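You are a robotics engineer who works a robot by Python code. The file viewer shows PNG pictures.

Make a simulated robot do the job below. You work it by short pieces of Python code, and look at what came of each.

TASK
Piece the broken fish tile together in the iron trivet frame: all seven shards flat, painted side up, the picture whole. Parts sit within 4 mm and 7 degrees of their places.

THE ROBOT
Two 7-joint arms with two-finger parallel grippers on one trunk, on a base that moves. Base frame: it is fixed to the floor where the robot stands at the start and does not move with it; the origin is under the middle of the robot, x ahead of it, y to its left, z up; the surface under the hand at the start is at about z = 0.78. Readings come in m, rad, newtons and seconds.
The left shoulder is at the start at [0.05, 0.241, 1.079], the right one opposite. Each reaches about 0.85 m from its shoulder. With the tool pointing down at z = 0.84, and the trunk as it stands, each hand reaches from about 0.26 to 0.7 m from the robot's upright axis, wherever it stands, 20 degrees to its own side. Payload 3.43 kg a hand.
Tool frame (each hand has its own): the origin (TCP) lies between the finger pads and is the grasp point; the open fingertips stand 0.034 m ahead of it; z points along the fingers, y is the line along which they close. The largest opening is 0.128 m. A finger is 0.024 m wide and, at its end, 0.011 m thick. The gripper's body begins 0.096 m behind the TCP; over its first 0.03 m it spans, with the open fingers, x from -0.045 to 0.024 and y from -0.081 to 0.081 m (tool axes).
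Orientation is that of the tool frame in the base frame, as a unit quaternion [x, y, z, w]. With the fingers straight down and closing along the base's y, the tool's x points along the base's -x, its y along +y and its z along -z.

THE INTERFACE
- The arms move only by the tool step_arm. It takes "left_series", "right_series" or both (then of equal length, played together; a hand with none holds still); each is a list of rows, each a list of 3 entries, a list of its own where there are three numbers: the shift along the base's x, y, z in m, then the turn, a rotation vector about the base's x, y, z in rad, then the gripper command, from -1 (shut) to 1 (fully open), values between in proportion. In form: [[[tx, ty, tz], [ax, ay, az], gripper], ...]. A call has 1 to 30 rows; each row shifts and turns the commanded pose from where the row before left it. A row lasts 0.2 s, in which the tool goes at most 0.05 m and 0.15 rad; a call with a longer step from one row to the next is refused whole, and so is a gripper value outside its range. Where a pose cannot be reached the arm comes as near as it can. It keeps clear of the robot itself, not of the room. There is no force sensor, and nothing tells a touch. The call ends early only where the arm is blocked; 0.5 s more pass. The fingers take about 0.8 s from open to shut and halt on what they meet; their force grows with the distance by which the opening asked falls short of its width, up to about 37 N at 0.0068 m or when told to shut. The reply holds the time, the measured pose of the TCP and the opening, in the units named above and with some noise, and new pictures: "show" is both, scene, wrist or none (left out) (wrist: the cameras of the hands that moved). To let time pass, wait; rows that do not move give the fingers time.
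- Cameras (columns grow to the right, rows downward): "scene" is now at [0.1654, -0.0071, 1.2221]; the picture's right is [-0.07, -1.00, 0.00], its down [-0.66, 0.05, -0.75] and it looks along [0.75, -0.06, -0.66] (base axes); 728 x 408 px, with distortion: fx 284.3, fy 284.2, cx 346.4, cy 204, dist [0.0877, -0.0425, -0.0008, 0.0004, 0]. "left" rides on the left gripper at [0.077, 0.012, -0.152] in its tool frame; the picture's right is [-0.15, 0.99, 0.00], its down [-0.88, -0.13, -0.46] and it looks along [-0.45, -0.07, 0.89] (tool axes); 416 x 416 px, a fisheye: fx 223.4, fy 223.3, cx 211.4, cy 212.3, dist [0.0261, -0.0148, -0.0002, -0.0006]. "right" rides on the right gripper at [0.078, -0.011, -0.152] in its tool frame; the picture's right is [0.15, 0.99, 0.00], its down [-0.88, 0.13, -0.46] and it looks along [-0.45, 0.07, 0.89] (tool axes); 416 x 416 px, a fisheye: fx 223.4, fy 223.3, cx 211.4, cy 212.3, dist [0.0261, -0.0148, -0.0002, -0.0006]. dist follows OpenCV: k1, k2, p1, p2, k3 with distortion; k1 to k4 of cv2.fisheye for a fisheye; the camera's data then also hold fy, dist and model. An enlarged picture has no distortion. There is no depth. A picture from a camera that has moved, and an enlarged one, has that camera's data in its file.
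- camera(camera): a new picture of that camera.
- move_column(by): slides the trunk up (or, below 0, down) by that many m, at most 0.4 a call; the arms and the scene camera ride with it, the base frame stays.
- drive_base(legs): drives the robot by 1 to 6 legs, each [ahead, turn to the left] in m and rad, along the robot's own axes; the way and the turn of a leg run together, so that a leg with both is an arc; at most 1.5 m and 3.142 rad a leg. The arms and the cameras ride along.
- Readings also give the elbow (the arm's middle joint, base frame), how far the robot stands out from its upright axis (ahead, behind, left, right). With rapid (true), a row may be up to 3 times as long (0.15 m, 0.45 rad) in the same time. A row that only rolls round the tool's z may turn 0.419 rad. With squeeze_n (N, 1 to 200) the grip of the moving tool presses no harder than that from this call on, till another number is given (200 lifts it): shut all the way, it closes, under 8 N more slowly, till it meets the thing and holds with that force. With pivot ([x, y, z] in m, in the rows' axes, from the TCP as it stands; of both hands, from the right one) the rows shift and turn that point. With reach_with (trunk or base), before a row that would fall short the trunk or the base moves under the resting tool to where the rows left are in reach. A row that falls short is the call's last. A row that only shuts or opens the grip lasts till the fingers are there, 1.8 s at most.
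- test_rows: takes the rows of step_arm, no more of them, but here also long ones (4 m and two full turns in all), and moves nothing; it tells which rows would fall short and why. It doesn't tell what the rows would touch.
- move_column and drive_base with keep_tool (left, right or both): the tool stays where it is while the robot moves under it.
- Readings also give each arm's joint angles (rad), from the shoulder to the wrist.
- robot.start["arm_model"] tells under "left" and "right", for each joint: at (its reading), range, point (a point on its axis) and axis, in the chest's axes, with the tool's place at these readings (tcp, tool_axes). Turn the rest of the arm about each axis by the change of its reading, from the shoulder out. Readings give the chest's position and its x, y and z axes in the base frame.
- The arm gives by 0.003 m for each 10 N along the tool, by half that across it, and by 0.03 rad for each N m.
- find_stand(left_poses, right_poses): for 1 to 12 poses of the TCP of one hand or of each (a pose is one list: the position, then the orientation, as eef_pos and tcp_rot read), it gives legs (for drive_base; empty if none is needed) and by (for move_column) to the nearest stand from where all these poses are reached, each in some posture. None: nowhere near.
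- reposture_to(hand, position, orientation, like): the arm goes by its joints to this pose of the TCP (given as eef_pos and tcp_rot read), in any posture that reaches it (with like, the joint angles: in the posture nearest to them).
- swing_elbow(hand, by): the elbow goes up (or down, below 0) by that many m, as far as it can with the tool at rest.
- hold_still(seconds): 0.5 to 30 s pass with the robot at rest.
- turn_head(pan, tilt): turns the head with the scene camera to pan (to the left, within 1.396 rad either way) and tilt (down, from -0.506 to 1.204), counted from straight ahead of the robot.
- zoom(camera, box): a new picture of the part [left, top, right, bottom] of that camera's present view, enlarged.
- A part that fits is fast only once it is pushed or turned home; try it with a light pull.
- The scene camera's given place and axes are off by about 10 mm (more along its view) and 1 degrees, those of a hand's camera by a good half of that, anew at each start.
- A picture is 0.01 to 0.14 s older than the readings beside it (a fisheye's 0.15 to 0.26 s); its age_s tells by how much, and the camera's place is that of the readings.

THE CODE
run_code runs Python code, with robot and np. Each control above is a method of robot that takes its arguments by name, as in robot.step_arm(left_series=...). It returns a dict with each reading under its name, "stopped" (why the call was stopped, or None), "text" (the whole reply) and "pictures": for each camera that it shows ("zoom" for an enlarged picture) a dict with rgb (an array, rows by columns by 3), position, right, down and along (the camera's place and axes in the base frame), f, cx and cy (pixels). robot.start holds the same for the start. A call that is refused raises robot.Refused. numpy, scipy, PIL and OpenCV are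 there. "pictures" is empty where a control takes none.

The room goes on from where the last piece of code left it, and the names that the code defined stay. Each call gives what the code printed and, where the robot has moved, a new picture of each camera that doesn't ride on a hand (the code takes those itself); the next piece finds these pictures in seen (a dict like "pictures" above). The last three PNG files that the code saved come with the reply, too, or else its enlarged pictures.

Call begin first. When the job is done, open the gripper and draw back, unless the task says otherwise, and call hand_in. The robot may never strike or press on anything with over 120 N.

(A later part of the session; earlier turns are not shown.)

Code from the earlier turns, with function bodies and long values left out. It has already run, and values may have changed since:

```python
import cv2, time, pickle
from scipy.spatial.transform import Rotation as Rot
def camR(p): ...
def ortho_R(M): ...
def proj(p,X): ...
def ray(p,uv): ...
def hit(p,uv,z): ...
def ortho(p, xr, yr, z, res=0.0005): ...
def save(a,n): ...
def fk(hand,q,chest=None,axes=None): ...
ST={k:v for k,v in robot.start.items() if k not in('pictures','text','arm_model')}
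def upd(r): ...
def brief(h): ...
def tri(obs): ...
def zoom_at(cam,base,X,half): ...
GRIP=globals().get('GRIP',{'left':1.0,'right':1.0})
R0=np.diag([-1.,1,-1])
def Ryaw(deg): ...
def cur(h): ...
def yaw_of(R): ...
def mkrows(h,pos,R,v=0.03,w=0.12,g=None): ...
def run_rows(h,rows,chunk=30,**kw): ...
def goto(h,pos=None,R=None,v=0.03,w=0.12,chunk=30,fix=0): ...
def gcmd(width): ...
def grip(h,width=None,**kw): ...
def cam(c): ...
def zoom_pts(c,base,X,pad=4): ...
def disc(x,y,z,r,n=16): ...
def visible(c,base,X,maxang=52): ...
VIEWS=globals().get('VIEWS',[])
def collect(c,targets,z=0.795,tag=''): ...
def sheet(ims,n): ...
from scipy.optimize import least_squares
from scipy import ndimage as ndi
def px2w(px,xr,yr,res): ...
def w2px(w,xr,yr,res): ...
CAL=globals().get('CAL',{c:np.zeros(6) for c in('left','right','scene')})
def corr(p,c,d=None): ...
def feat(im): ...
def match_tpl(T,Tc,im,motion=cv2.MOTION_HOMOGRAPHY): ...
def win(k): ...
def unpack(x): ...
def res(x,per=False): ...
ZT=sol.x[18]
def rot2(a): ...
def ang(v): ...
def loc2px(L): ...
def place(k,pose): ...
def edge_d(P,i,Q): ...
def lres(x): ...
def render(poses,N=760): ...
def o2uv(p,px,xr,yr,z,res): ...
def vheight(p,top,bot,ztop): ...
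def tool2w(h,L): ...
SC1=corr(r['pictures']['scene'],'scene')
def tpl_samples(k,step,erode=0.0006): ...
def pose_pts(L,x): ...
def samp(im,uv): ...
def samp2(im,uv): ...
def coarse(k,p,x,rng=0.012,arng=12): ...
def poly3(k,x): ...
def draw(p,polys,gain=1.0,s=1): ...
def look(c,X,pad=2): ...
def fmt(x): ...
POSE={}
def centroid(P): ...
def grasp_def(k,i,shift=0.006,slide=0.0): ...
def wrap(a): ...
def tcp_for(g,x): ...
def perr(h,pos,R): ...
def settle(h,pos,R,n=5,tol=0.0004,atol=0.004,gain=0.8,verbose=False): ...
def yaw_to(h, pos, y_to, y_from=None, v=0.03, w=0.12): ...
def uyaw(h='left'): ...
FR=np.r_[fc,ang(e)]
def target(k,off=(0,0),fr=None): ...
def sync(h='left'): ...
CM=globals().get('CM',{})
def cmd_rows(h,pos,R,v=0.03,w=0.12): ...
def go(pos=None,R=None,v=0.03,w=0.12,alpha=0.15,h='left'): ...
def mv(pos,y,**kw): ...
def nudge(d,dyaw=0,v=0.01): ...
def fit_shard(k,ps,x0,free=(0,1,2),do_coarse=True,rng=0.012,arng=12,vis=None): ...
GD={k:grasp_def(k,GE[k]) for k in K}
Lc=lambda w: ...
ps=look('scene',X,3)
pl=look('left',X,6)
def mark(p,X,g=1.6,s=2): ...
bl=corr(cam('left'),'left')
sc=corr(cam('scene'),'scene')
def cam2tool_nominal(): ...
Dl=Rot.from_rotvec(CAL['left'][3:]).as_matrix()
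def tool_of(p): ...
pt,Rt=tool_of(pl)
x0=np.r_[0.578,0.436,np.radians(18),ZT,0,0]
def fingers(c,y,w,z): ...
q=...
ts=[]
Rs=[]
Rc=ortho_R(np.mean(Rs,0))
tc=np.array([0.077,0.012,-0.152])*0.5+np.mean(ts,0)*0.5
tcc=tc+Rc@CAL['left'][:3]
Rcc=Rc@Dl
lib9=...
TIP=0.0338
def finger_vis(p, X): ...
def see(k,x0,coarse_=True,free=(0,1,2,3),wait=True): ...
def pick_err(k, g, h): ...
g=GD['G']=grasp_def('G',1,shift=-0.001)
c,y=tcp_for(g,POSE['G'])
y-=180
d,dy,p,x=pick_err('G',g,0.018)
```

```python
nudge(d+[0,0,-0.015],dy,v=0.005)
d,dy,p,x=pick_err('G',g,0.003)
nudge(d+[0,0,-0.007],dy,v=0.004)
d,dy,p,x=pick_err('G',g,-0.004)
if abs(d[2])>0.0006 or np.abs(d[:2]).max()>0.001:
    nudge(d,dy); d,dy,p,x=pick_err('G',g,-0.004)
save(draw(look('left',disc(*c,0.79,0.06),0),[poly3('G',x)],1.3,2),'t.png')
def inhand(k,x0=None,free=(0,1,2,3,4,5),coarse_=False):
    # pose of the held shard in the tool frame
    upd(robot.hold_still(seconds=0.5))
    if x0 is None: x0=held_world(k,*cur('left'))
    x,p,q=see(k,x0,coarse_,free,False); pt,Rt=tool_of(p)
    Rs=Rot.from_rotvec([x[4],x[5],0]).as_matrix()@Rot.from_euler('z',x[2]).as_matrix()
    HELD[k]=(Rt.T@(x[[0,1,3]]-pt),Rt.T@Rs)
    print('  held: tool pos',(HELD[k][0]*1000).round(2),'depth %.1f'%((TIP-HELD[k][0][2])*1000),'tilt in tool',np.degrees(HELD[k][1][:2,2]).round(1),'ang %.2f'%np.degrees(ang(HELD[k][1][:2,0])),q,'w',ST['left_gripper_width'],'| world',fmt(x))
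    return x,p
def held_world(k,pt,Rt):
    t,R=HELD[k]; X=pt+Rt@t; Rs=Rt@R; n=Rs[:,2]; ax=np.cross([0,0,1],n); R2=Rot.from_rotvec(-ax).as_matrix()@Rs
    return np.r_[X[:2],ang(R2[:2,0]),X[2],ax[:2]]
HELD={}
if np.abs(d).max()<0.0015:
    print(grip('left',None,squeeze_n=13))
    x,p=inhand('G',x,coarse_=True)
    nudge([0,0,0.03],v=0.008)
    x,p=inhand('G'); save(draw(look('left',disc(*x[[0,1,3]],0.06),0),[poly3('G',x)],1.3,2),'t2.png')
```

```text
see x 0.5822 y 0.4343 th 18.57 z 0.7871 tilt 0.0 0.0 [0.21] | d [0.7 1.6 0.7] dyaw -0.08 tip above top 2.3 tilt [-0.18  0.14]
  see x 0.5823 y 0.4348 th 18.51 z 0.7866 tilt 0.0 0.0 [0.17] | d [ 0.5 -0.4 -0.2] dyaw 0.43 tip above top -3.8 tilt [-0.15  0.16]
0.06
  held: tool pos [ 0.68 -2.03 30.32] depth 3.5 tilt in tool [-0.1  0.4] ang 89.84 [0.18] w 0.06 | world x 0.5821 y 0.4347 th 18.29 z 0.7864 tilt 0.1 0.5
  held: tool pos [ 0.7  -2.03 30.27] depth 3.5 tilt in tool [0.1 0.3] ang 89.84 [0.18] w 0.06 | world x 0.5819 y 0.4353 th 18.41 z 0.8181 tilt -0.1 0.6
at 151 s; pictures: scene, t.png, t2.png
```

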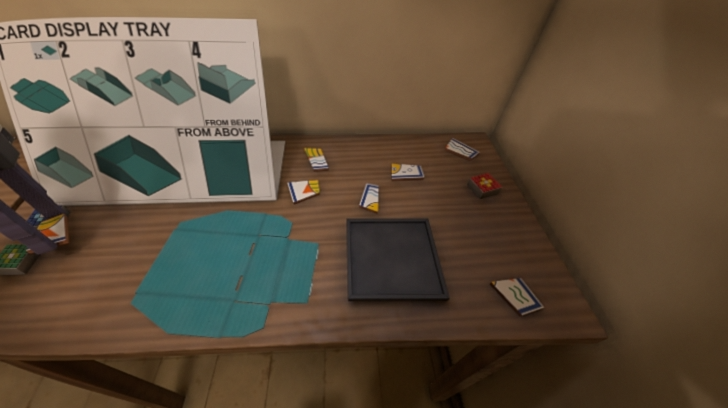

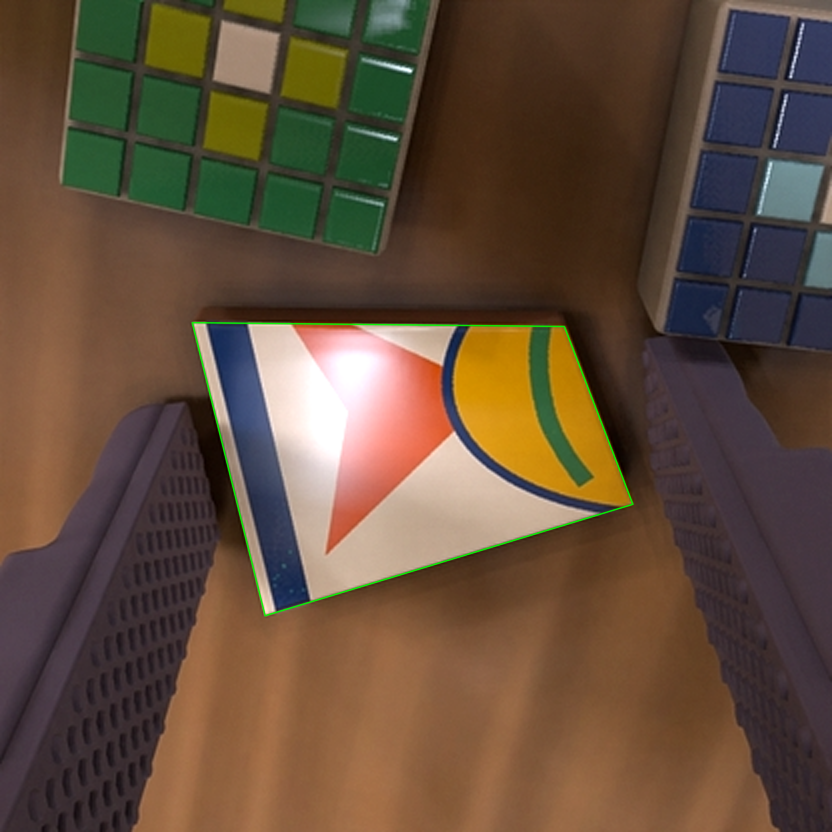

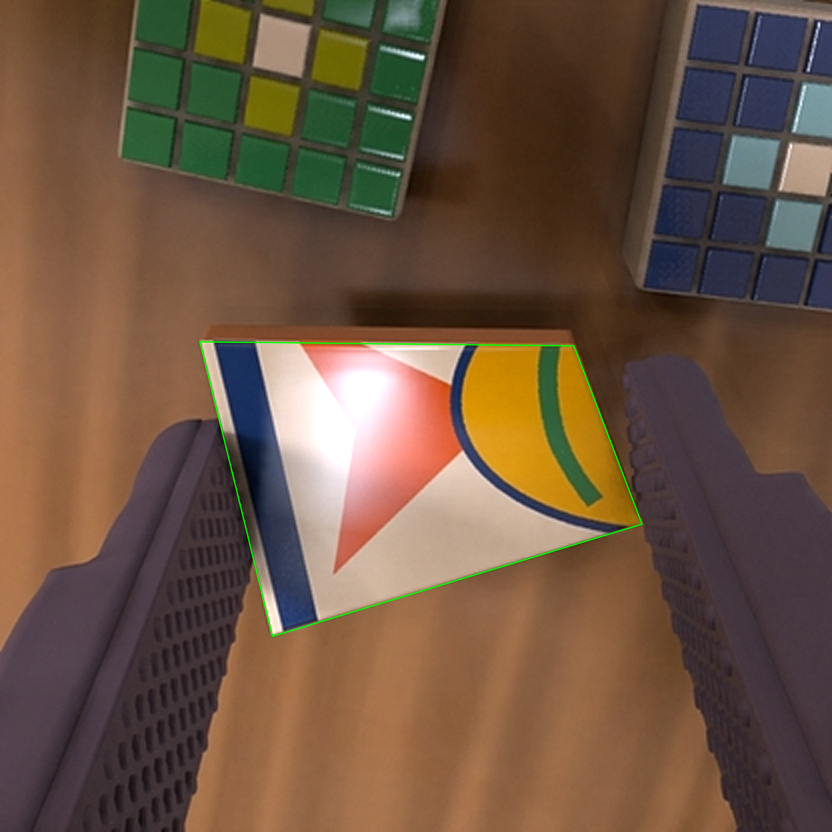

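```python
lib10=r'''
ZR=0.7998; FO=globals().get('FO',0.1478)
def fpoly(fr,s,z): return np.c_[np.array([[-1,1],[1,1],[1,-1],[-1,-1]])*s/2@rot2(fr[2]).T+fr[:2],np.full(4,z)]
def fit_frame(p,fr0,free=(0,1,2),vis=None,dbg=None):
    # parameters: x,y,theta,z,size ; uses the outer top edges that are silhouettes against the table
    x=np.r_[fr0[:3],ZR,FO]; free=list(free); im=cv2.GaussianBlur(p['rgb'].astype(np.float32),(0,0),0.6); H,W=im.shape[:2]
    for rng in (0.004,0.0015):
        pts=[];sid=[]
        for i,a in enumerate((90,0,-90,180)):
            n=np.array([np.cos(x[2]+np.radians(a)),np.sin(x[2]+np.radians(a))]); t=np.array([-n[1],n[0]])
            if (p['position'][:2]-x[:2])@n>x[4]/2: continue
            ds=np.arange(-rng,rng+1e-9,0.0001)
            for s in np.linspace(-0.068,0.068,69):
                X=np.c_[x[:2]+t*s+n*(x[4]/2+ds[:,None]),np.full(len(ds),x[3])]; uv=proj(p,X)
                if (uv<1).any() or (uv[:,0]>W-2).any() or (uv[:,1]>H-2).any(): continue
                if vis is not None and not vis(p,X[[0,len(ds)//2,-1]]).all(): continue
                v=samp2(im,uv); f=v[:,0]-v[:,2]*0.7; g=np.gradient(ndi.gaussian_filter1d(f,1.5)); j=g[3:-3].argmax()+3
                o=v[-3:].mean(0); i_=v[:3].mean(0)
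                if not(o[0]>1.45*o[2] and o[0]>1.15*o[1] and i_[0]<1.4*i_[2] and f[-3:].mean()>f[:3].mean()+10): continue
                dj=0.5*(g[j-1]-g[j+1])/(g[j-1]-2*g[j]+g[j+1]-1e-9)
                pts.append(proj(p,np.r_[x[:2]+t*s+n*(x[4]/2+ds[j]+np.clip(dj,-1,1)*0.0001),x[3]])); sid.append(np.radians(a))
        pts=np.array(pts); sid=np.array(sid)
        def rs(d):
            y=x.copy(); y[free]+=d; Q=hit(p,pts,y[3])[:,:2]-y[:2]
            return np.r_[(Q[:,0]*np.cos(y[2]+sid)+Q[:,1]*np.sin(y[2]+sid)-y[4]/2)*1000,(y[3]-ZR)*300,(y[:2]-fr0[:2])*30]
        s=least_squares(rs,np.zeros(len(free)),loss='cauchy',f_scale=0.2,x_scale=0.001); x[free]+=s.x
    if dbg is not None: dbg.append(pts)
    return x,([int((np.isclose(sid,np.radians(a))).sum()) for a in(90,0,-90,180)],round(float(np.median(np.abs(s.fun))),2))
def rebase(p,x,fr):
    # move the camera so that the frame seen at x lies at fr
    R=Rot.from_euler('z',fr[2]-x[2]).as_matrix(); q=dict(p)
    q['position']=R@(p['position']-x[[0,1,3]])+np.r_[fr[:2],ZR]
    for a in('right','down','along'): q[a]=R@p[a]
    return q
def tile_rel(k,x,fr=None):
    fr=FR if fr is None else fr; t=target(k,fr=fr)
    return (x[:2]-t[:2])@rot2(fr[2])*1000, wrap(np.degrees(x[2]-t[2])), (x[3]-t[3])*1000
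def tcp_goal(k,xt,ynear):
    t,R=HELD[k]; y=np.degrees(xt[2])-np.degrees(ang((R0@R)[:2,0])); y=ynear+wrap(y-ynear)
    return xt[[0,1,3]]-Ryaw(y)@t,y
'''
open('lib10.py','w').write(lib10); exec(lib10)
upd(robot.turn_head(pan=-0.3,tilt=1.0))
ps=look('scene',fpoly(FR,0.16,ZR)); x,q=fit_frame(ps,FR,free=(0,1,2,4)); print(x,np.degrees(x[2]),q,FR)
FR=x[:3].copy()
P,y=tcp_goal('G',target('G'),-180); print(P,y)
mv(np.r_[CM['left'][0][:2],0.9],uyaw()); mv((0.52,0.15,0.9),-130); mv(P+[0,0,0.06],y); mv(P+[0,0,0.02],y); brief('left')
x,p=inhand('G')
pl=look('left',fpoly(FR,0.16,ZR)); dbg=[]; xf,q=fit_frame(pl,FR,free=(0,1,2,3),vis=finger_vis,dbg=dbg); print(xf,np.degrees(xf[2]),q)
im=draw(pl,[poly3('G',x),fpoly(xf,0.134,xf[3]-0.001)],1.5,3)
for u in dbg[0]: cv2.circle(im,tuple(np.round((u+.5)*3-.5).astype(int)),1,(255,0,0),-1)
save(im,'t.png')
ps=look('scene',fpoly(FR,0.16,ZR)); save(draw(ps,[poly3('G',x),fpoly(FR,0.134,ZR-0.001)],1.5,2),'t2.png')
```

```text
[ 0.5075 -0.1039 -1.6384  0.7998  0.1483] -93.87132237314893 ([69, 69, 0, 69], 0.05) [ 0.5078 -0.1037 -1.6388]
[ 0.5017 -0.0674  0.8338] -184.0173423099755
left pos [0.5041, -0.0683, 0.852] yaw 175.8 z [-0.    -0.002 -1.   ] w 0.06 q [1.733, 0.021, -1.709, 1.587, 1.73, -1.435, -1.672] elb [0.4743, 0.2285, 1.1237] out [0.615, 0.28, 0.294, 0.305] base [0.1215, -0.0016, 0.002] chest [0.1187, -0.0002, 1.0789]
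  held: tool pos [ 0.83 -1.98 30.25] depth 3.6 tilt in tool [-0.7 -1.8] ang 89.50 [0.21] w 0.06 | world x 0.5036 y -0.0676 th -93.73 z 0.8216 tilt -2.0 -0.8
[ 0.5069 -0.1037 -1.6405  0.7993  0.1478] -93.9953613521542 ([0, 48, 20, 45], 0.07)
at 159 s; pictures: scene, t.png, t2.png
```

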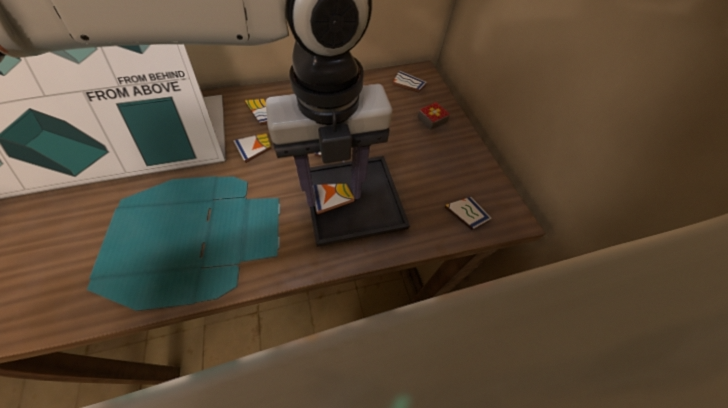

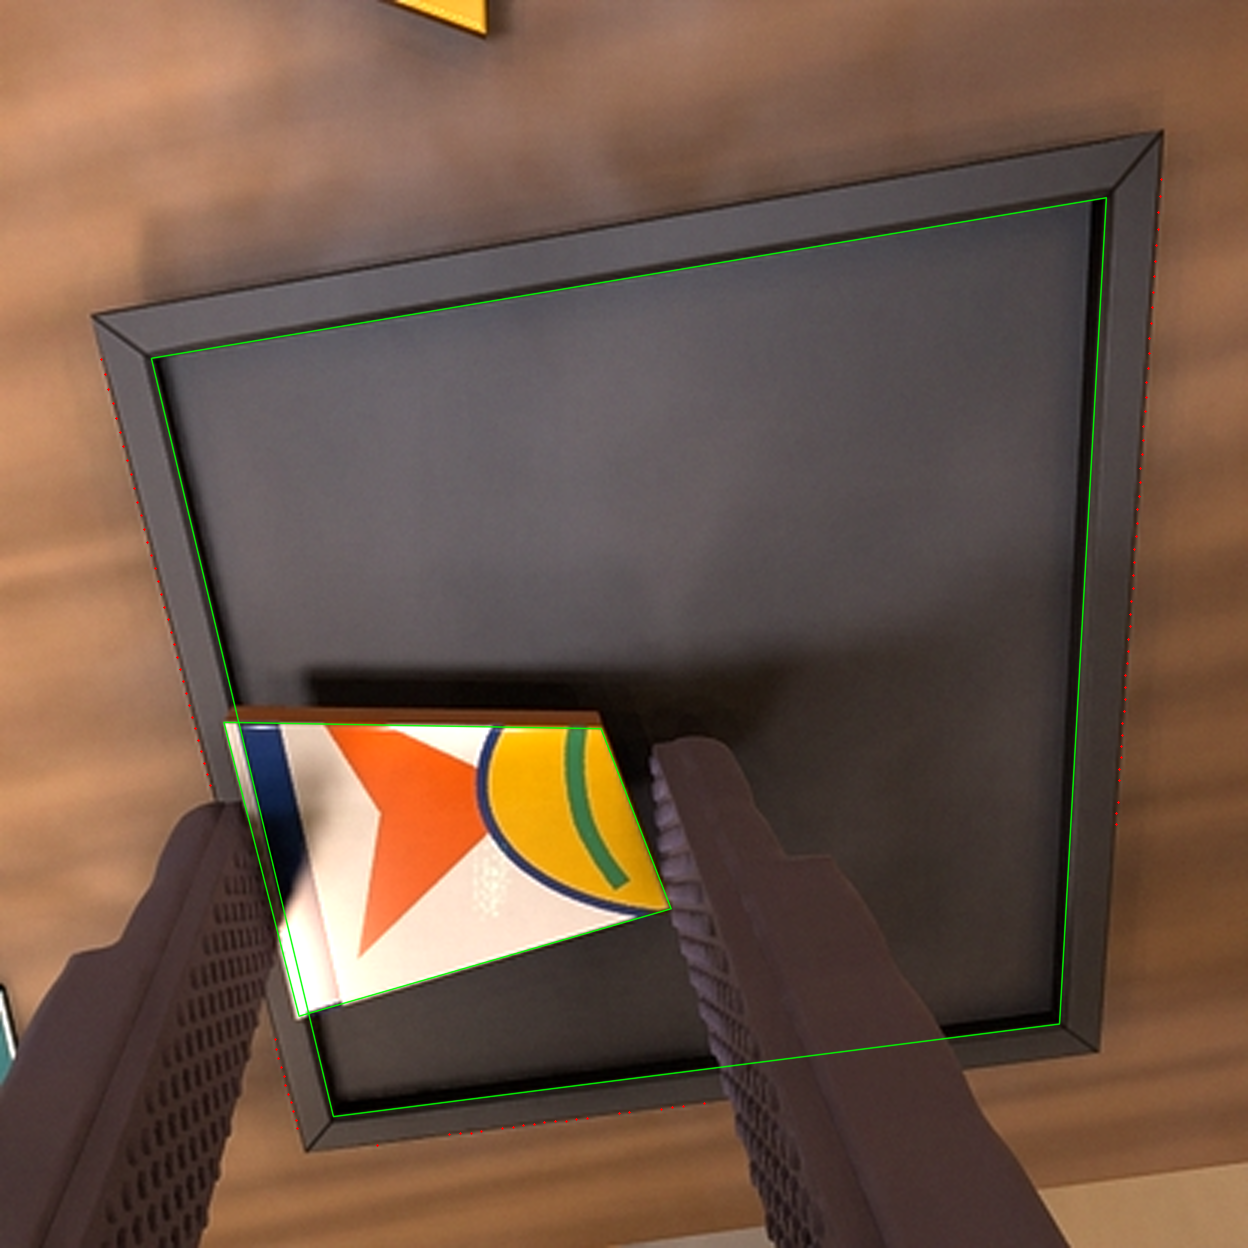

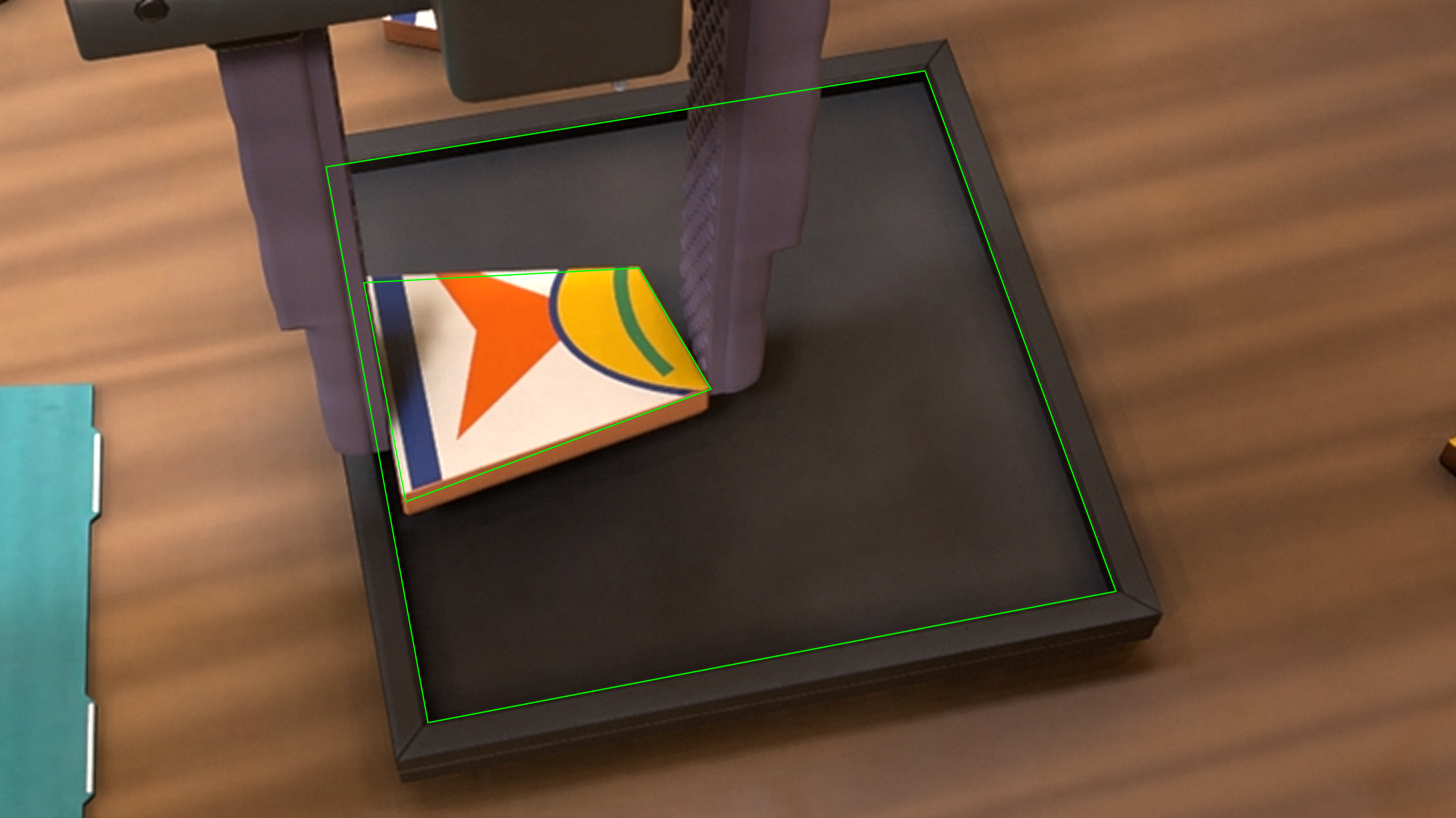

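```python
lib11=r'''
FO=0.148
def mkvis(pt,Rt):
    def vis(p,X):
        C=(p['position']-pt)@Rt; L=(X-pt)@Rt; w=ST['left_gripper_width']; ok=np.ones(len(X),bool); far=np.linalg.norm(C)>0.2
        for z in np.r_[np.linspace(-0.095,TIP,44),np.linspace(-0.18,-0.096,8) if far else []]:
            s=(z-C[2])/(L[:,2]-C[2]); Q=C+(L-C)*s[:,None]; th=0.012 if z>0.005 else 0.02
            if z<-0.0955: ok&=~((Q[:,0]>-0.055)&(Q[:,0]<0.04)&(np.abs(Q[:,1])<0.092))
            else: ok&=~((s<1)&(np.abs(Q[:,0])<0.0135+(0.002 if z<0.005 else 0))&(np.abs(Q[:,1])>w/2-0.0008)&(np.abs(Q[:,1])<w/2+th))
        if not far:
            d=(X-p['position'])@ortho_R(camR(p)); ok&=d[:,1]/d[:,2]<0.27
        return ok
    return vis
LAST={}
def meas(k,x0=None,scene=True,free=(0,1,2,3,4,5),show=True):
    # pose of shard k relative to the frame, from the hand camera and the scene camera
    upd(robot.hold_still(seconds=0.5))
    pl=look('left',fpoly(FR,0.16,ZR)); vis=mkvis(*tool_of(pl))
    xf,ql=fit_frame(pl,FR,free=(0,1,2,3),vis=vis); plr=rebase(pl,xf,FR); pt,Rt=tool_of(plr); vis=mkvis(pt,Rt)
    if x0 is None: x0=held_world(k,pt,Rt)
    P=[rebase(look('left',poly3(k,x0),5),xf,FR)]; qs=None
    if scene:
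        ps=look('scene',fpoly(FR,0.16,ZR)); xs,qs=fit_frame(ps,FR,free=(0,1,2),vis=vis)
        if np.abs(xs[:2]-FR[:2]).max()>0.0006: print('  NOTE frame seen by scene at',((xs[:3]-FR)*1000).round(1))
        if vis(ps,pose_pts(tpl_samples(k,10)[0],x0)).mean()>0.35: P.append(rebase(look('scene',poly3(k,x0),4),xs,FR))
        LAST['ps']=ps
    if len(P)==1 and len(free)==6: free=(0,1,2,3)
    x,q=fit_shard(k,P,x0,free=free,do_coarse=False,vis=vis)
    e,da,dz=tile_rel(k,x); tip=pt+Rt[:,2]*TIP
    print('  %s uv'%k,e.round(2),'rot %.2f dz %.1f tilt'%(da,dz),np.degrees(x[4:]).round(1),q,'| tipz %.4f'%tip[2],'frame',((xf[:4]-np.r_[FR,ZR])*1000).round(1),ql,qs)
    LAST.update(pl=plr,P=P,x=x,tool=(pt,Rt))
    return x
def show(k,x):
    polys=[poly3(k,x),fpoly(FR,0.1345,ZR-0.001)]
    save(draw(LAST['pl'],polys,1.3,2),'t.png')
    if 'ps' in LAST: save(draw(LAST['ps'],polys,1.3,2),'t2.png')
def correct(k,x,off=(0,0),h=0.0,rot=0.0,lateral=True,level=False,v=0.004):
    # move the held shard, seen at x, to its place (+off in tile axes, h above seated)
    t=target(k,np.array(off)); d=np.r_[t[:2],t[3]+h]-x[[0,1,3]]; rv=np.array([0,0,np.radians(wrap(np.degrees(t[2]-x[2])+rot))])
    if level: rv[:2]=-x[4:6]
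    if not lateral: d[:2]=0; rv[:]=0
    Rr=Rot.from_rotvec(rv).as_matrix(); arm=LAST['tool'][0]-x[[0,1,3]]
    return go(CM['left'][0]+d+Rr@arm-arm,Rr@CM['left'][1],v=v,alpha=0)
'''
open('lib11.py','w').write(lib11); exec(lib11)
x=meas('G')
correct('G',x,off=(0.0005,0),h=0.007); x=meas('G')
correct('G',x,off=(0.0005,0),h=0.007); x=meas('G'); show('G',x)
```

```text
G uv [1.94 1.81] rot -0.10 dz 18.8 tilt [-0.7  0. ] [0.22, 0.14] | tipz 0.8191 frame [-0.7  0.1 -1.8 -1. ] ([0, 48, 22, 45], 0.08) ([0, 60, 0, 31], 0.1)
  G uv [-0.26 -0.32] rot -0.12 dz 7.5 tilt [-0.7  0.1] [0.24, 0.13] | tipz 0.8080 frame [ 0.9 -0.4 -2.2 -0.2] ([0, 47, 13, 46], 0.09) ([0, 54, 0, 26], 0.11)
  G uv [ 0.77 -0.63] rot 0.36 dz 7.4 tilt [-0.7  0. ] [0.23, 0.13] | tipz 0.8079 frame [ 1.5  0.8 -1.4  0.6] ([0, 47, 17, 43], 0.07) ([0, 54, 0, 26], 0.11)
at 162 s; pictures: scene, t.png, t2.png
```

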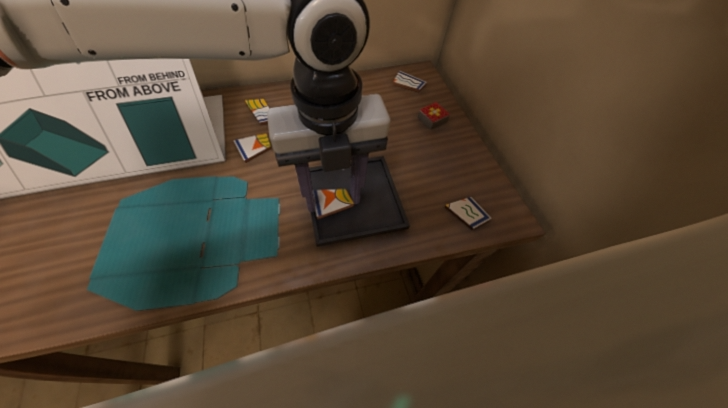

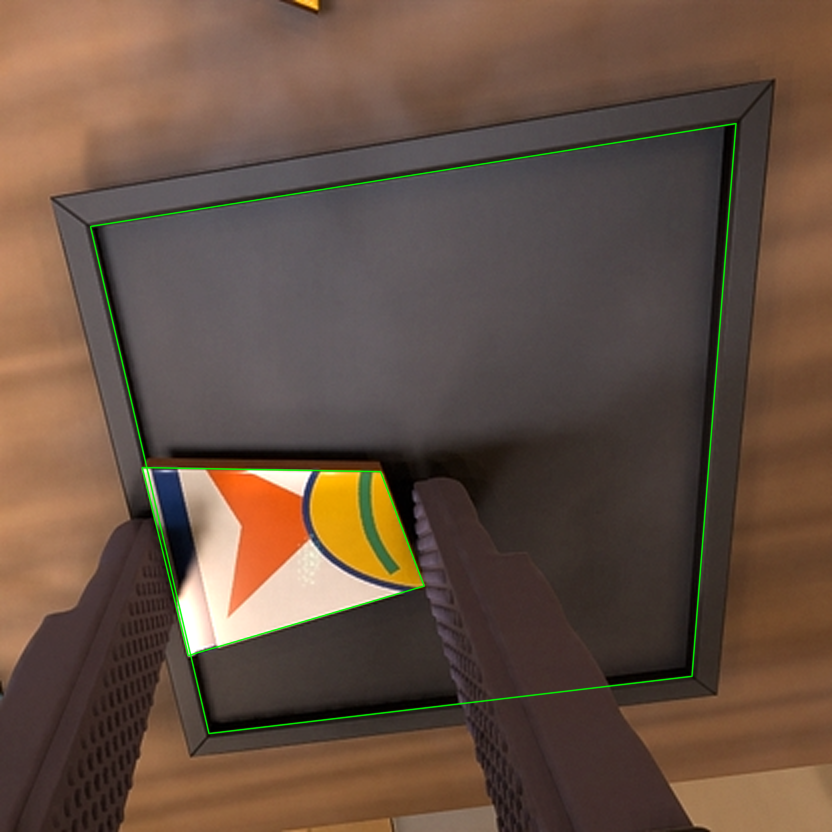

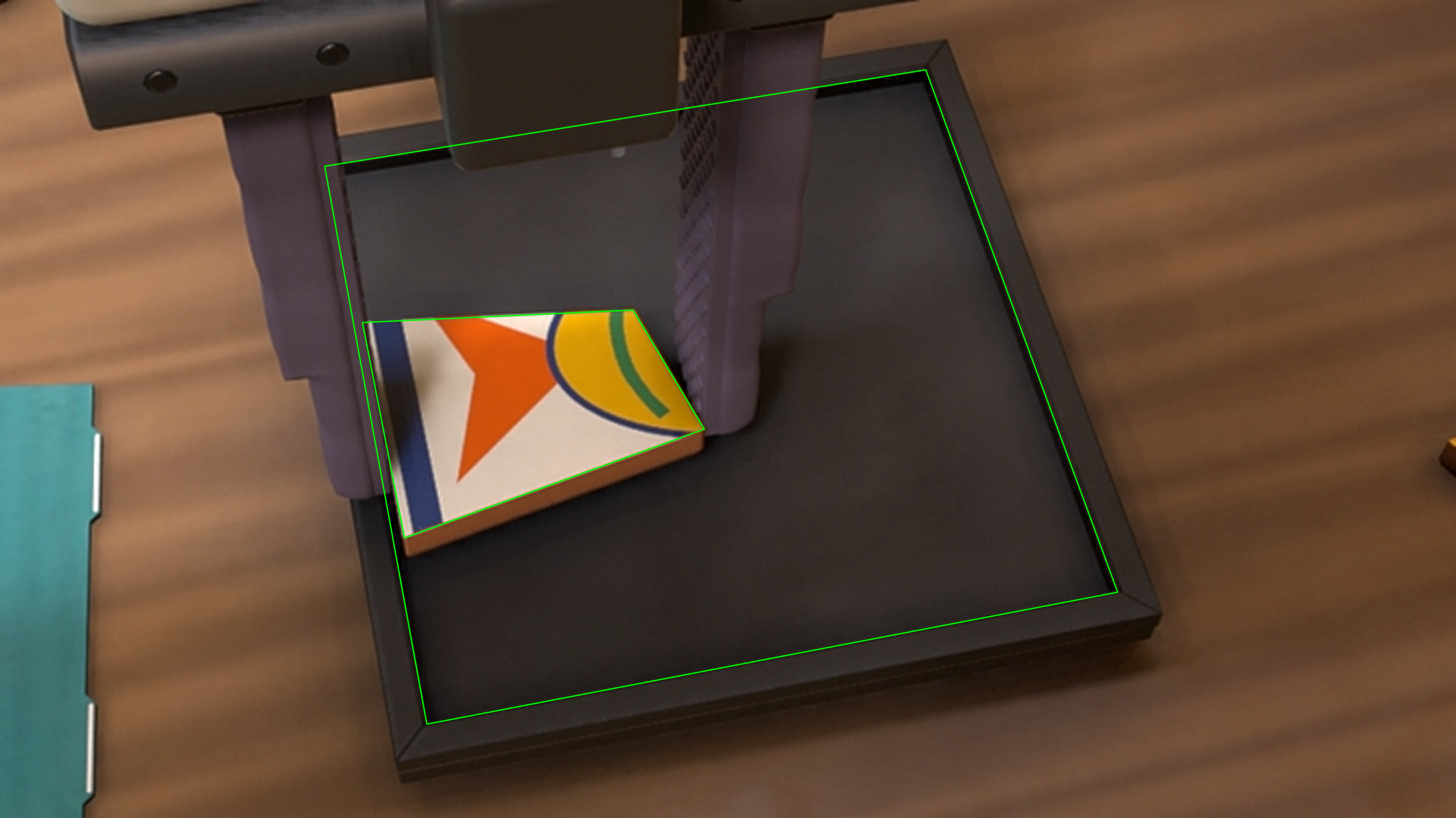

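```python
correct('G',x,off=(0.0007,0),h=0.0018,v=0.002); x=meas('G')
correct('G',x,off=(-0.0004,0),h=0.0012,v=0.002); x=meas('G')
show('G',x)
```

```text
G uv [ 0.45 -0.24] rot -0.10 dz 1.8 tilt [-0.7  0. ] [0.27, 0.14] | tipz 0.8024 frame [ 1.5  1.4 -2.1 -0.6] ([0, 44, 12, 41], 0.06) ([0, 50, 0, 24], 0.11)
  G uv [-0.44  0.08] rot -0.13 dz 1.4 tilt [-0.7  0. ] [0.24, 0.14] | tipz 0.8017 frame [ 0.6  0.4 -2.1 -0.6] ([0, 45, 10, 43], 0.07) ([0, 51, 0, 24], 0.11)
at 164 s; pictures: scene, t.png, t2.png
```

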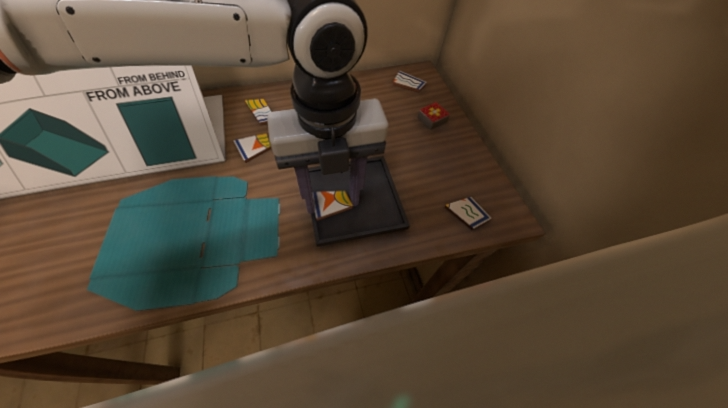

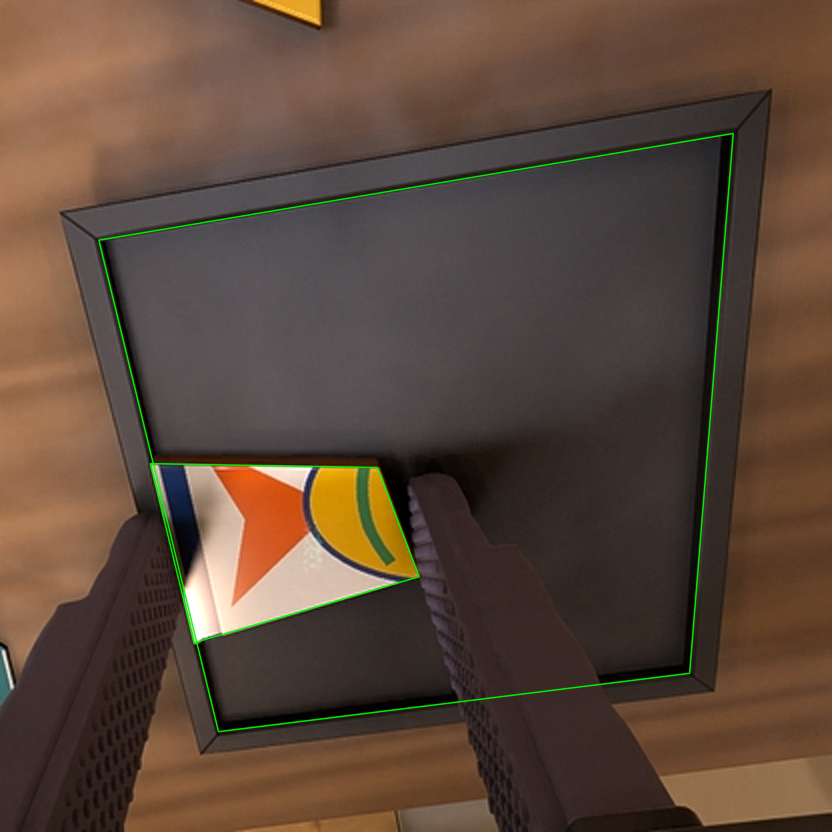

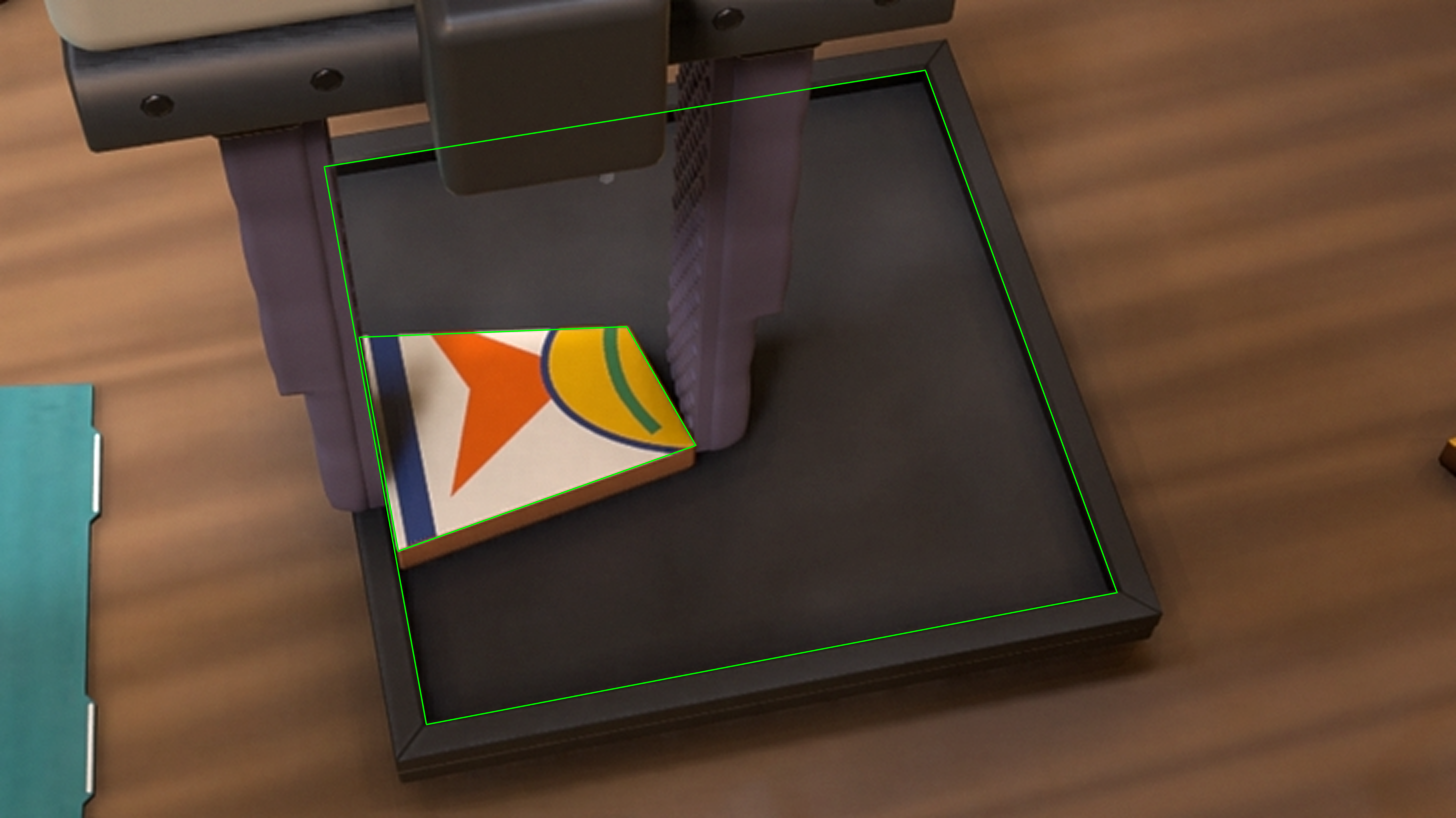

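```python
nudge([0,0,-0.0007]); x=meas('G')
def release(extra=0.006):
    w=ST['left_gripper_width']; rows=[[[0,0,0],[0,0,0],gcmd(w+e)] for e in (extra,extra,extra)]
    GRIP['left']=gcmd(w+extra); run_rows('left',rows); return ST['left_gripper_width']
print(release()); x=meas('G',x)
nudge([0,0,0.03],v=0.008); x=meas('G',x); show('G',x)
PLACED={'G':x}
```

```text
G uv [-0.54 -0.39] rot -0.17 dz 1.4 tilt [-0.8 -0. ] [0.23, 0.15] | tipz 0.8016 frame [ 0.2 -0.4 -1.2 -1.2] ([0, 45, 18, 42], 0.06) ([0, 50, 0, 24], 0.11)
0.0661
  G uv [-0.42 -0.56] rot -0.21 dz 0.1 tilt [-0.7 -0.1] [0.2, 0.09] | tipz 0.8015 frame [ 1.3  1.2 -0.9 -0.5] ([38, 45, 8, 48], 0.05) ([0, 49, 0, 24], 0.12)
  G uv [-0.35 -0.39] rot -0.15 dz 0.0 tilt [-0.4  0.1] [0.1, 0.08] | tipz 0.8315 frame [ 0.2  0.  -0.9  0.1] ([0, 51, 9, 68], 0.08) ([0, 65, 0, 34], 0.11)
at 169 s; pictures: scene, t.png, t2.png
```

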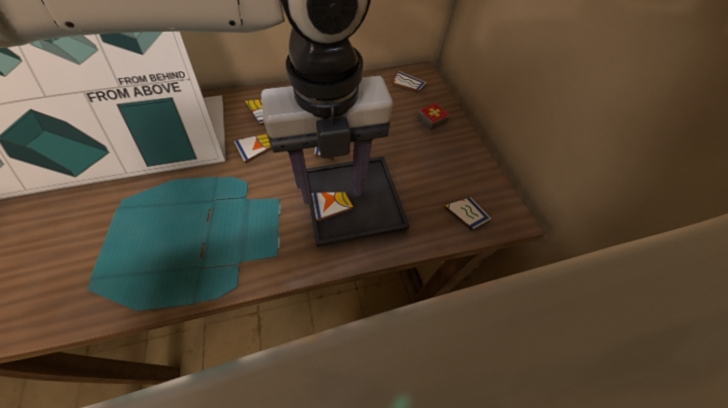

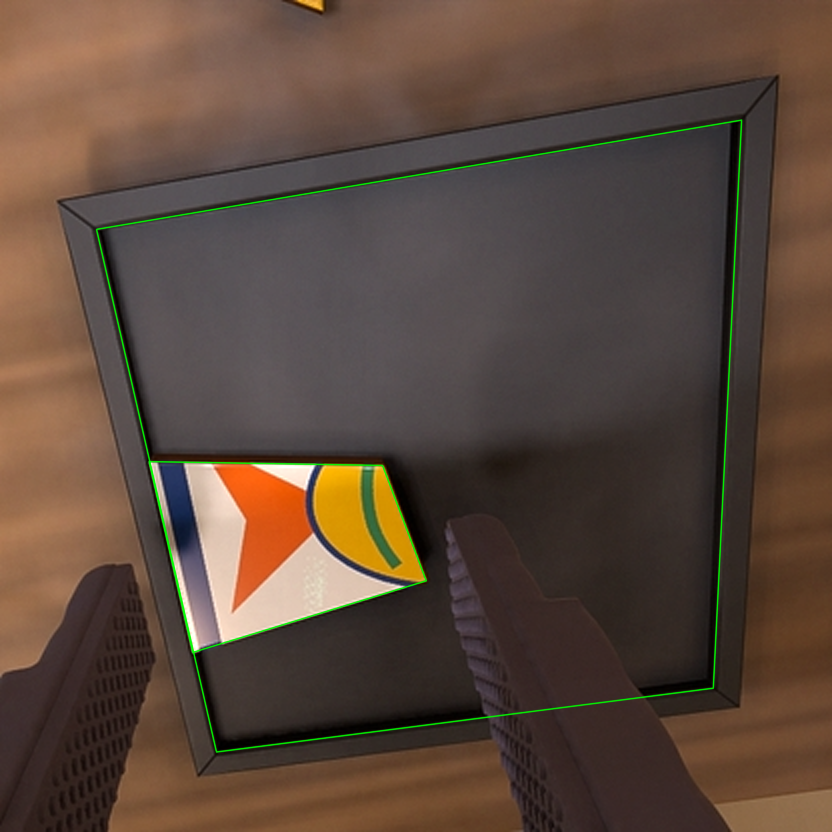

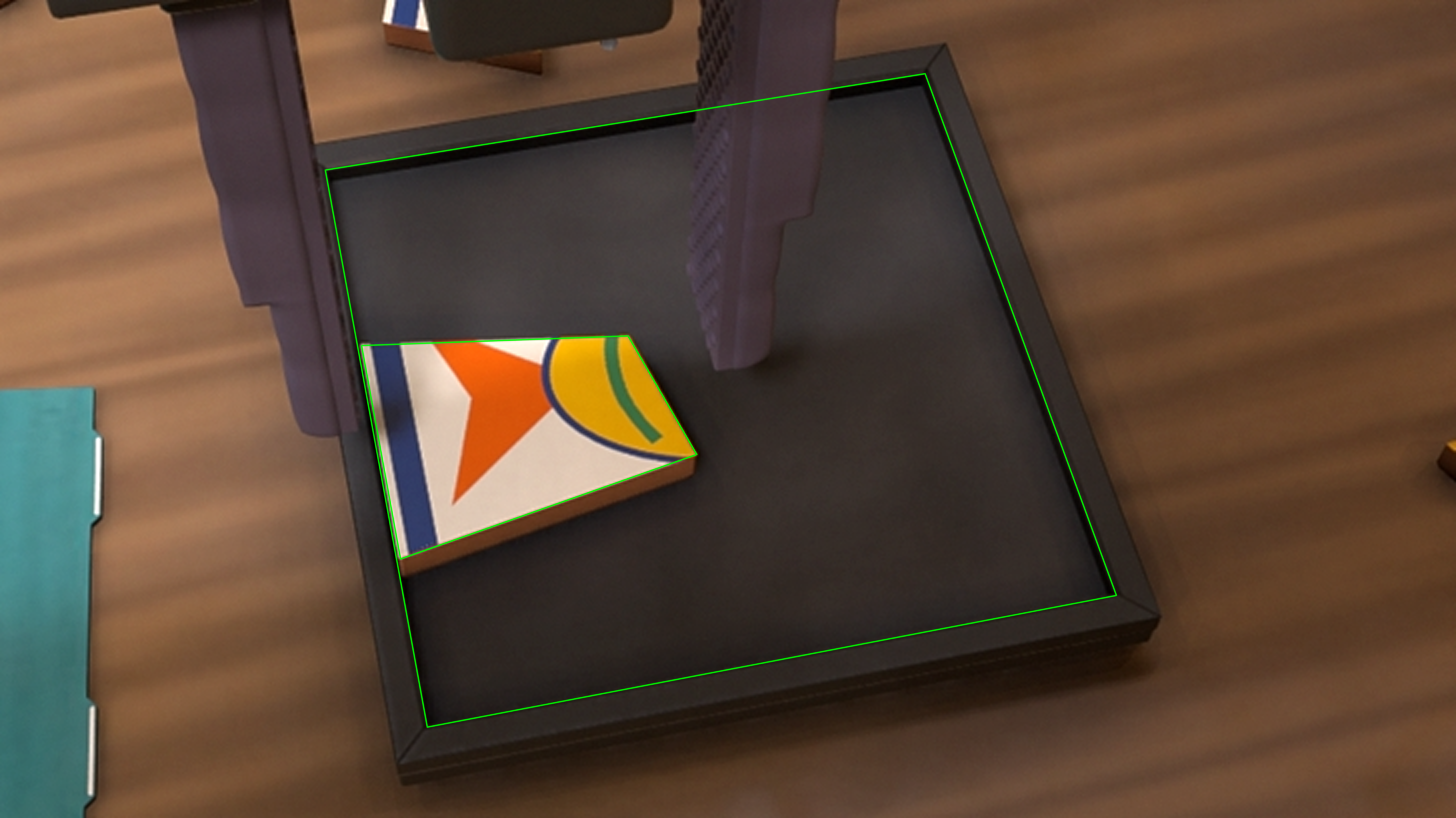

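```python
lib12=r'''
def drive(legs):
    p0,R0_=cur('left'); c0=np.array(ST['chest position']); A0=np.array(ST['chest axes']).T
    upd(robot.drive_base(legs=legs)); upd(robot.hold_still(seconds=0.5)); sync(); brief('left')
def locate(k,rng=0.012):
    p=look('scene',poly3(k,POSE[k]),6); x,q=fit_shard(k,p,POSE[k],rng=rng)
    print('  locate',k,fmt(x),q,'moved',((x-POSE[k])[:3]*1000).round(1))
    if q[0]>0.2: save(draw(p,[poly3(k,x)],1.3,2),'bad.png'); raise RuntimeError('not found')
    POSE[k]=x; return x
def pick(k,g,y,depth=0.004,extra=0.009,force=13,lift=0.035):
    c,y0=tcp_for(g,POSE[k]); y=y+(y0-y+90)%180-90
    GRIP['left']=gcmd(g['w']+extra)
    mv((*c,0.89),y); mv((*c,0.845),y,v=0.015)
    d,dy,p,x=pick_err(k,g,0.003); nudge(d,dy,v=0.007)
    d,dy,p,x=pick_err(k,g,0.003)
    if np.abs(d[:2]).max()>0.002:
        nudge(d,dy); d,dy,p,x=pick_err(k,g,0.003)
    nudge(d+[0,0,-0.003-depth],dy,v=0.004)
    for i in range(3):
        d,dy,p,x=pick_err(k,g,-depth)
        if abs(d[2])<0.0006 and np.abs(d[:2]).max()<0.0012: break
        nudge(d,dy*0.5)
    print('  width',grip('left',None,squeeze_n=force),'expected %.4f'%g['w'])
    x,p=inhand(k,x,coarse_=True,free=(0,1,2,3))
    nudge([0,0,lift],v=0.008)
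    x,p=inhand(k); save(draw(look('left',disc(*x[[0,1,3]],0.06),0),[poly3(k,x)],1.3,2),'t.png')
    x,p=inhand(k,free=(0,1,2,3),x0=np.r_[x[:4],0,0])
    return x
'''
open('lib12.py','w').write(lib12); exec(lib12)
mv((0.52,0.05,0.95),-120)
drive([[0.03,0]])
upd(robot.turn_head(pan=-0.3,tilt=0.9))
locate('C'); GD['C']=grasp_def('C',3)
x=pick('C',GD['C'],-20); brief('left')
```

```text
left pos [0.5489, 0.0502, 0.9522] yaw -120.2 z [-0.001 -0.003 -1.   ] w 0.0658 q [1.957, 0.389, -1.672, 1.78, 1.932, -1.545, -0.731] elb [0.4713, 0.342, 1.1905] out [0.615, 0.28, 0.396, 0.306] base [0.1454, 0.0003, 0.0] chest [0.1477, 0.0003, 1.0799]
  locate C x 0.6485 y -0.0889 th 69.48 z 0.7881 tilt 0.0 0.0 [0.04] moved [-0.1 -0.2 -0.2]
  see x 0.6491 y -0.0885 th 69.52 z 0.7883 tilt 0.0 0.0 [0.07] | d [  1.2   1.2 -19.6] dyaw -0.13 tip above top 22.6 tilt [ 0.06 -0.01]
  see x 0.6502 y -0.0892 th 69.34 z 0.7875 tilt 0.0 0.0 [0.07] | d [-0.4 -0.6 -0.2] dyaw 0.34 tip above top 3.2 tilt [-0.04 -0.17]
  see x 0.6495 y -0.0884 th 69.39 z 0.7880 tilt 0.0 0.0 [0.07] | d [-0.   0.7 -0.4] dyaw -0.13 tip above top -3.6 tilt [-0.03  0.02]
  width 0.0319 expected 0.0327
  held: tool pos [ 4.1   0.27 30.59] depth 3.2 tilt in tool [0. 0.] ang 90.20 [0.08] w 0.0319 | world x 0.6495 y -0.0889 th 69.40 z 0.7876 tilt 0.0 0.0
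  held: tool pos [ 3.95  0.26 30.99] depth 2.8 tilt in tool [ 0.4 -0.1] ang 90.21 [0.09] w 0.0319 | world x 0.6487 y -0.0894 th 69.46 z 0.8228 tilt -0.2 -0.4
  held: tool pos [ 4.12  0.27 30.53] depth 3.3 tilt in tool [-0.  -0.1] ang 90.23 [0.09] w 0.0319 | world x 0.6484 y -0.0894 th 69.43 z 0.8231 tilt 0.0 0.0
left pos [0.6527, -0.0913, 0.8522] yaw -20.4 z [ 0.  0. -1.] w 0.0319 q [1.782, -0.208, -1.922, 0.927, 1.979, -1.393, 0.703] elb [0.4923, 0.1584, 1.1365] out [0.615, 0.28, 0.301, 0.306] base [0.1454, 0.0003, 0.0] chest [0.1478, 0.0, 1.0796]
at 186 s; pictures: scene, t.png
```

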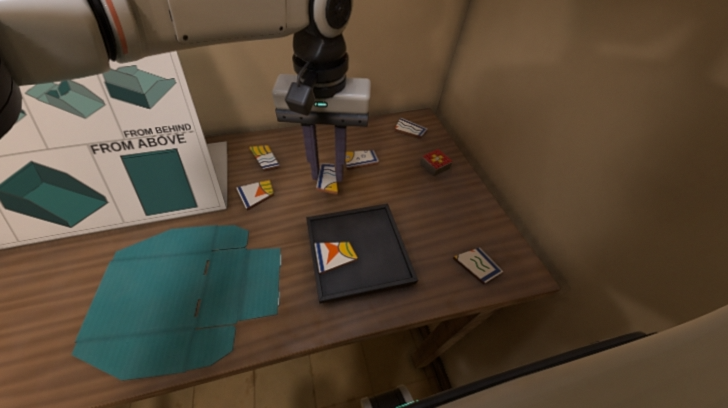

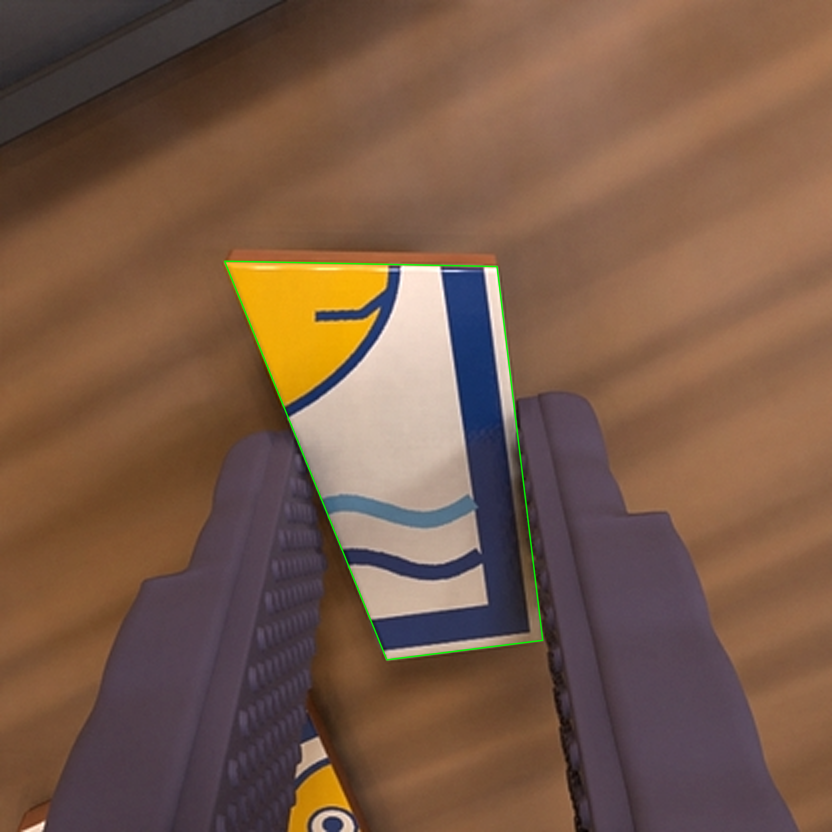

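```python
lib13=r'''
def refind_frame():
    global FR
    vis=mkvis(*cur('left'))
    ps=look('scene',fpoly(FR,0.165,ZR)); x,q=fit_frame(ps,FR,free=(0,1,2),vis=vis)
    print('  frame',x[:3],'moved',((x[:3]-FR)*1000).round(1),q)
    if sorted(q[0])[1]>15: FR=x[:3].copy()
def servo(k,off,h,tol=0.0004,n=3,rot=0.0,x=None,v=0.003):
    if x is None: x=meas(k)
    for i in range(n):
        e,da,dz=tile_rel(k,x)
        if np.abs(e/1000-off).max()<tol and abs(da-rot)<0.5 and abs(dz/1000-h)<0.0007: break
        correct(k,x,off=off,h=h,rot=rot,v=v); x=meas(k)
    return x
def carry(k,ynear,off):
    P,y=tcp_goal(k,target(k,np.array(off)),ynear)
    mv(np.r_[CM['left'][0][:2],0.89],uyaw()); mv(np.r_[P[:2],0.89],y); mv(P+[0,0,0.02],y,v=0.015); brief('left')
'''
open('lib13.py','w').write(lib13); exec(lib13)
upd(robot.turn_head(pan=-0.3,tilt=1.05)); refind_frame()
off=(-0.002,0.002)
carry('C',-184,off)
x=servo('C',off,0.008,tol=0.0008)
x=servo('C',off,0.0015,tol=0.001,x=x,n=1); show('C',x)
```

```text
frame [ 0.5078 -0.104  -1.6378] moved [ 0.2 -0.1  0.6] ([66, 69, 0, 0], 0.07)
left pos [0.4686, -0.1497, 0.8544] yaw 176.3 z [ 0.     0.002 -1.   ] w 0.0319 q [1.758, -0.244, -1.686, 1.485, 1.766, -1.429, -1.503] elb [0.4892, 0.1496, 1.1301] out [0.615, 0.28, 0.302, 0.304] base [0.1454, 0.0003, 0.0] chest [0.1485, 0.0001, 1.0768]
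  C uv [-1.07  2.44] rot 0.62 dz 21.3 tilt [-2.2 -0.4] [0.14, 0.26] | tipz 0.8211 frame [ 0.9  0.3 -1.1  0.3] ([61, 2, 0, 54], 0.07) ([24, 6, 0, 12], 0.05)
  C uv [-2.42  1.57] rot -0.24 dz 6.5 tilt [-0.7 -0.2] [0.12, 0.18] | tipz 0.8066 frame [ 1.   0.4 -0.8 -0.6] ([60, 1, 0, 50], 0.07) ([20, 0, 0, 0], 0.07)
  C uv [-2.42  1.62] rot -0.20 dz 7.3 tilt [-0.6 -0.1] [0.11, 0.2] | tipz 0.8075 frame [ 0.4  0.8 -1.7 -0.1] ([61, 2, 0, 58], 0.08) ([21, 0, 0, 0], 0.07)
  C uv [-1.87  1.48] rot -0.15 dz 1.7 tilt [-0.8  0.2] [0.11, 0.17] | tipz 0.8020 frame [ 1.6 -0.   7.3 -0. ] ([60, 1, 1, 57], 0.08) ([20, 0, 0, 0], 0.07)
at 199 s; pictures: scene, t.png, t2.png
```

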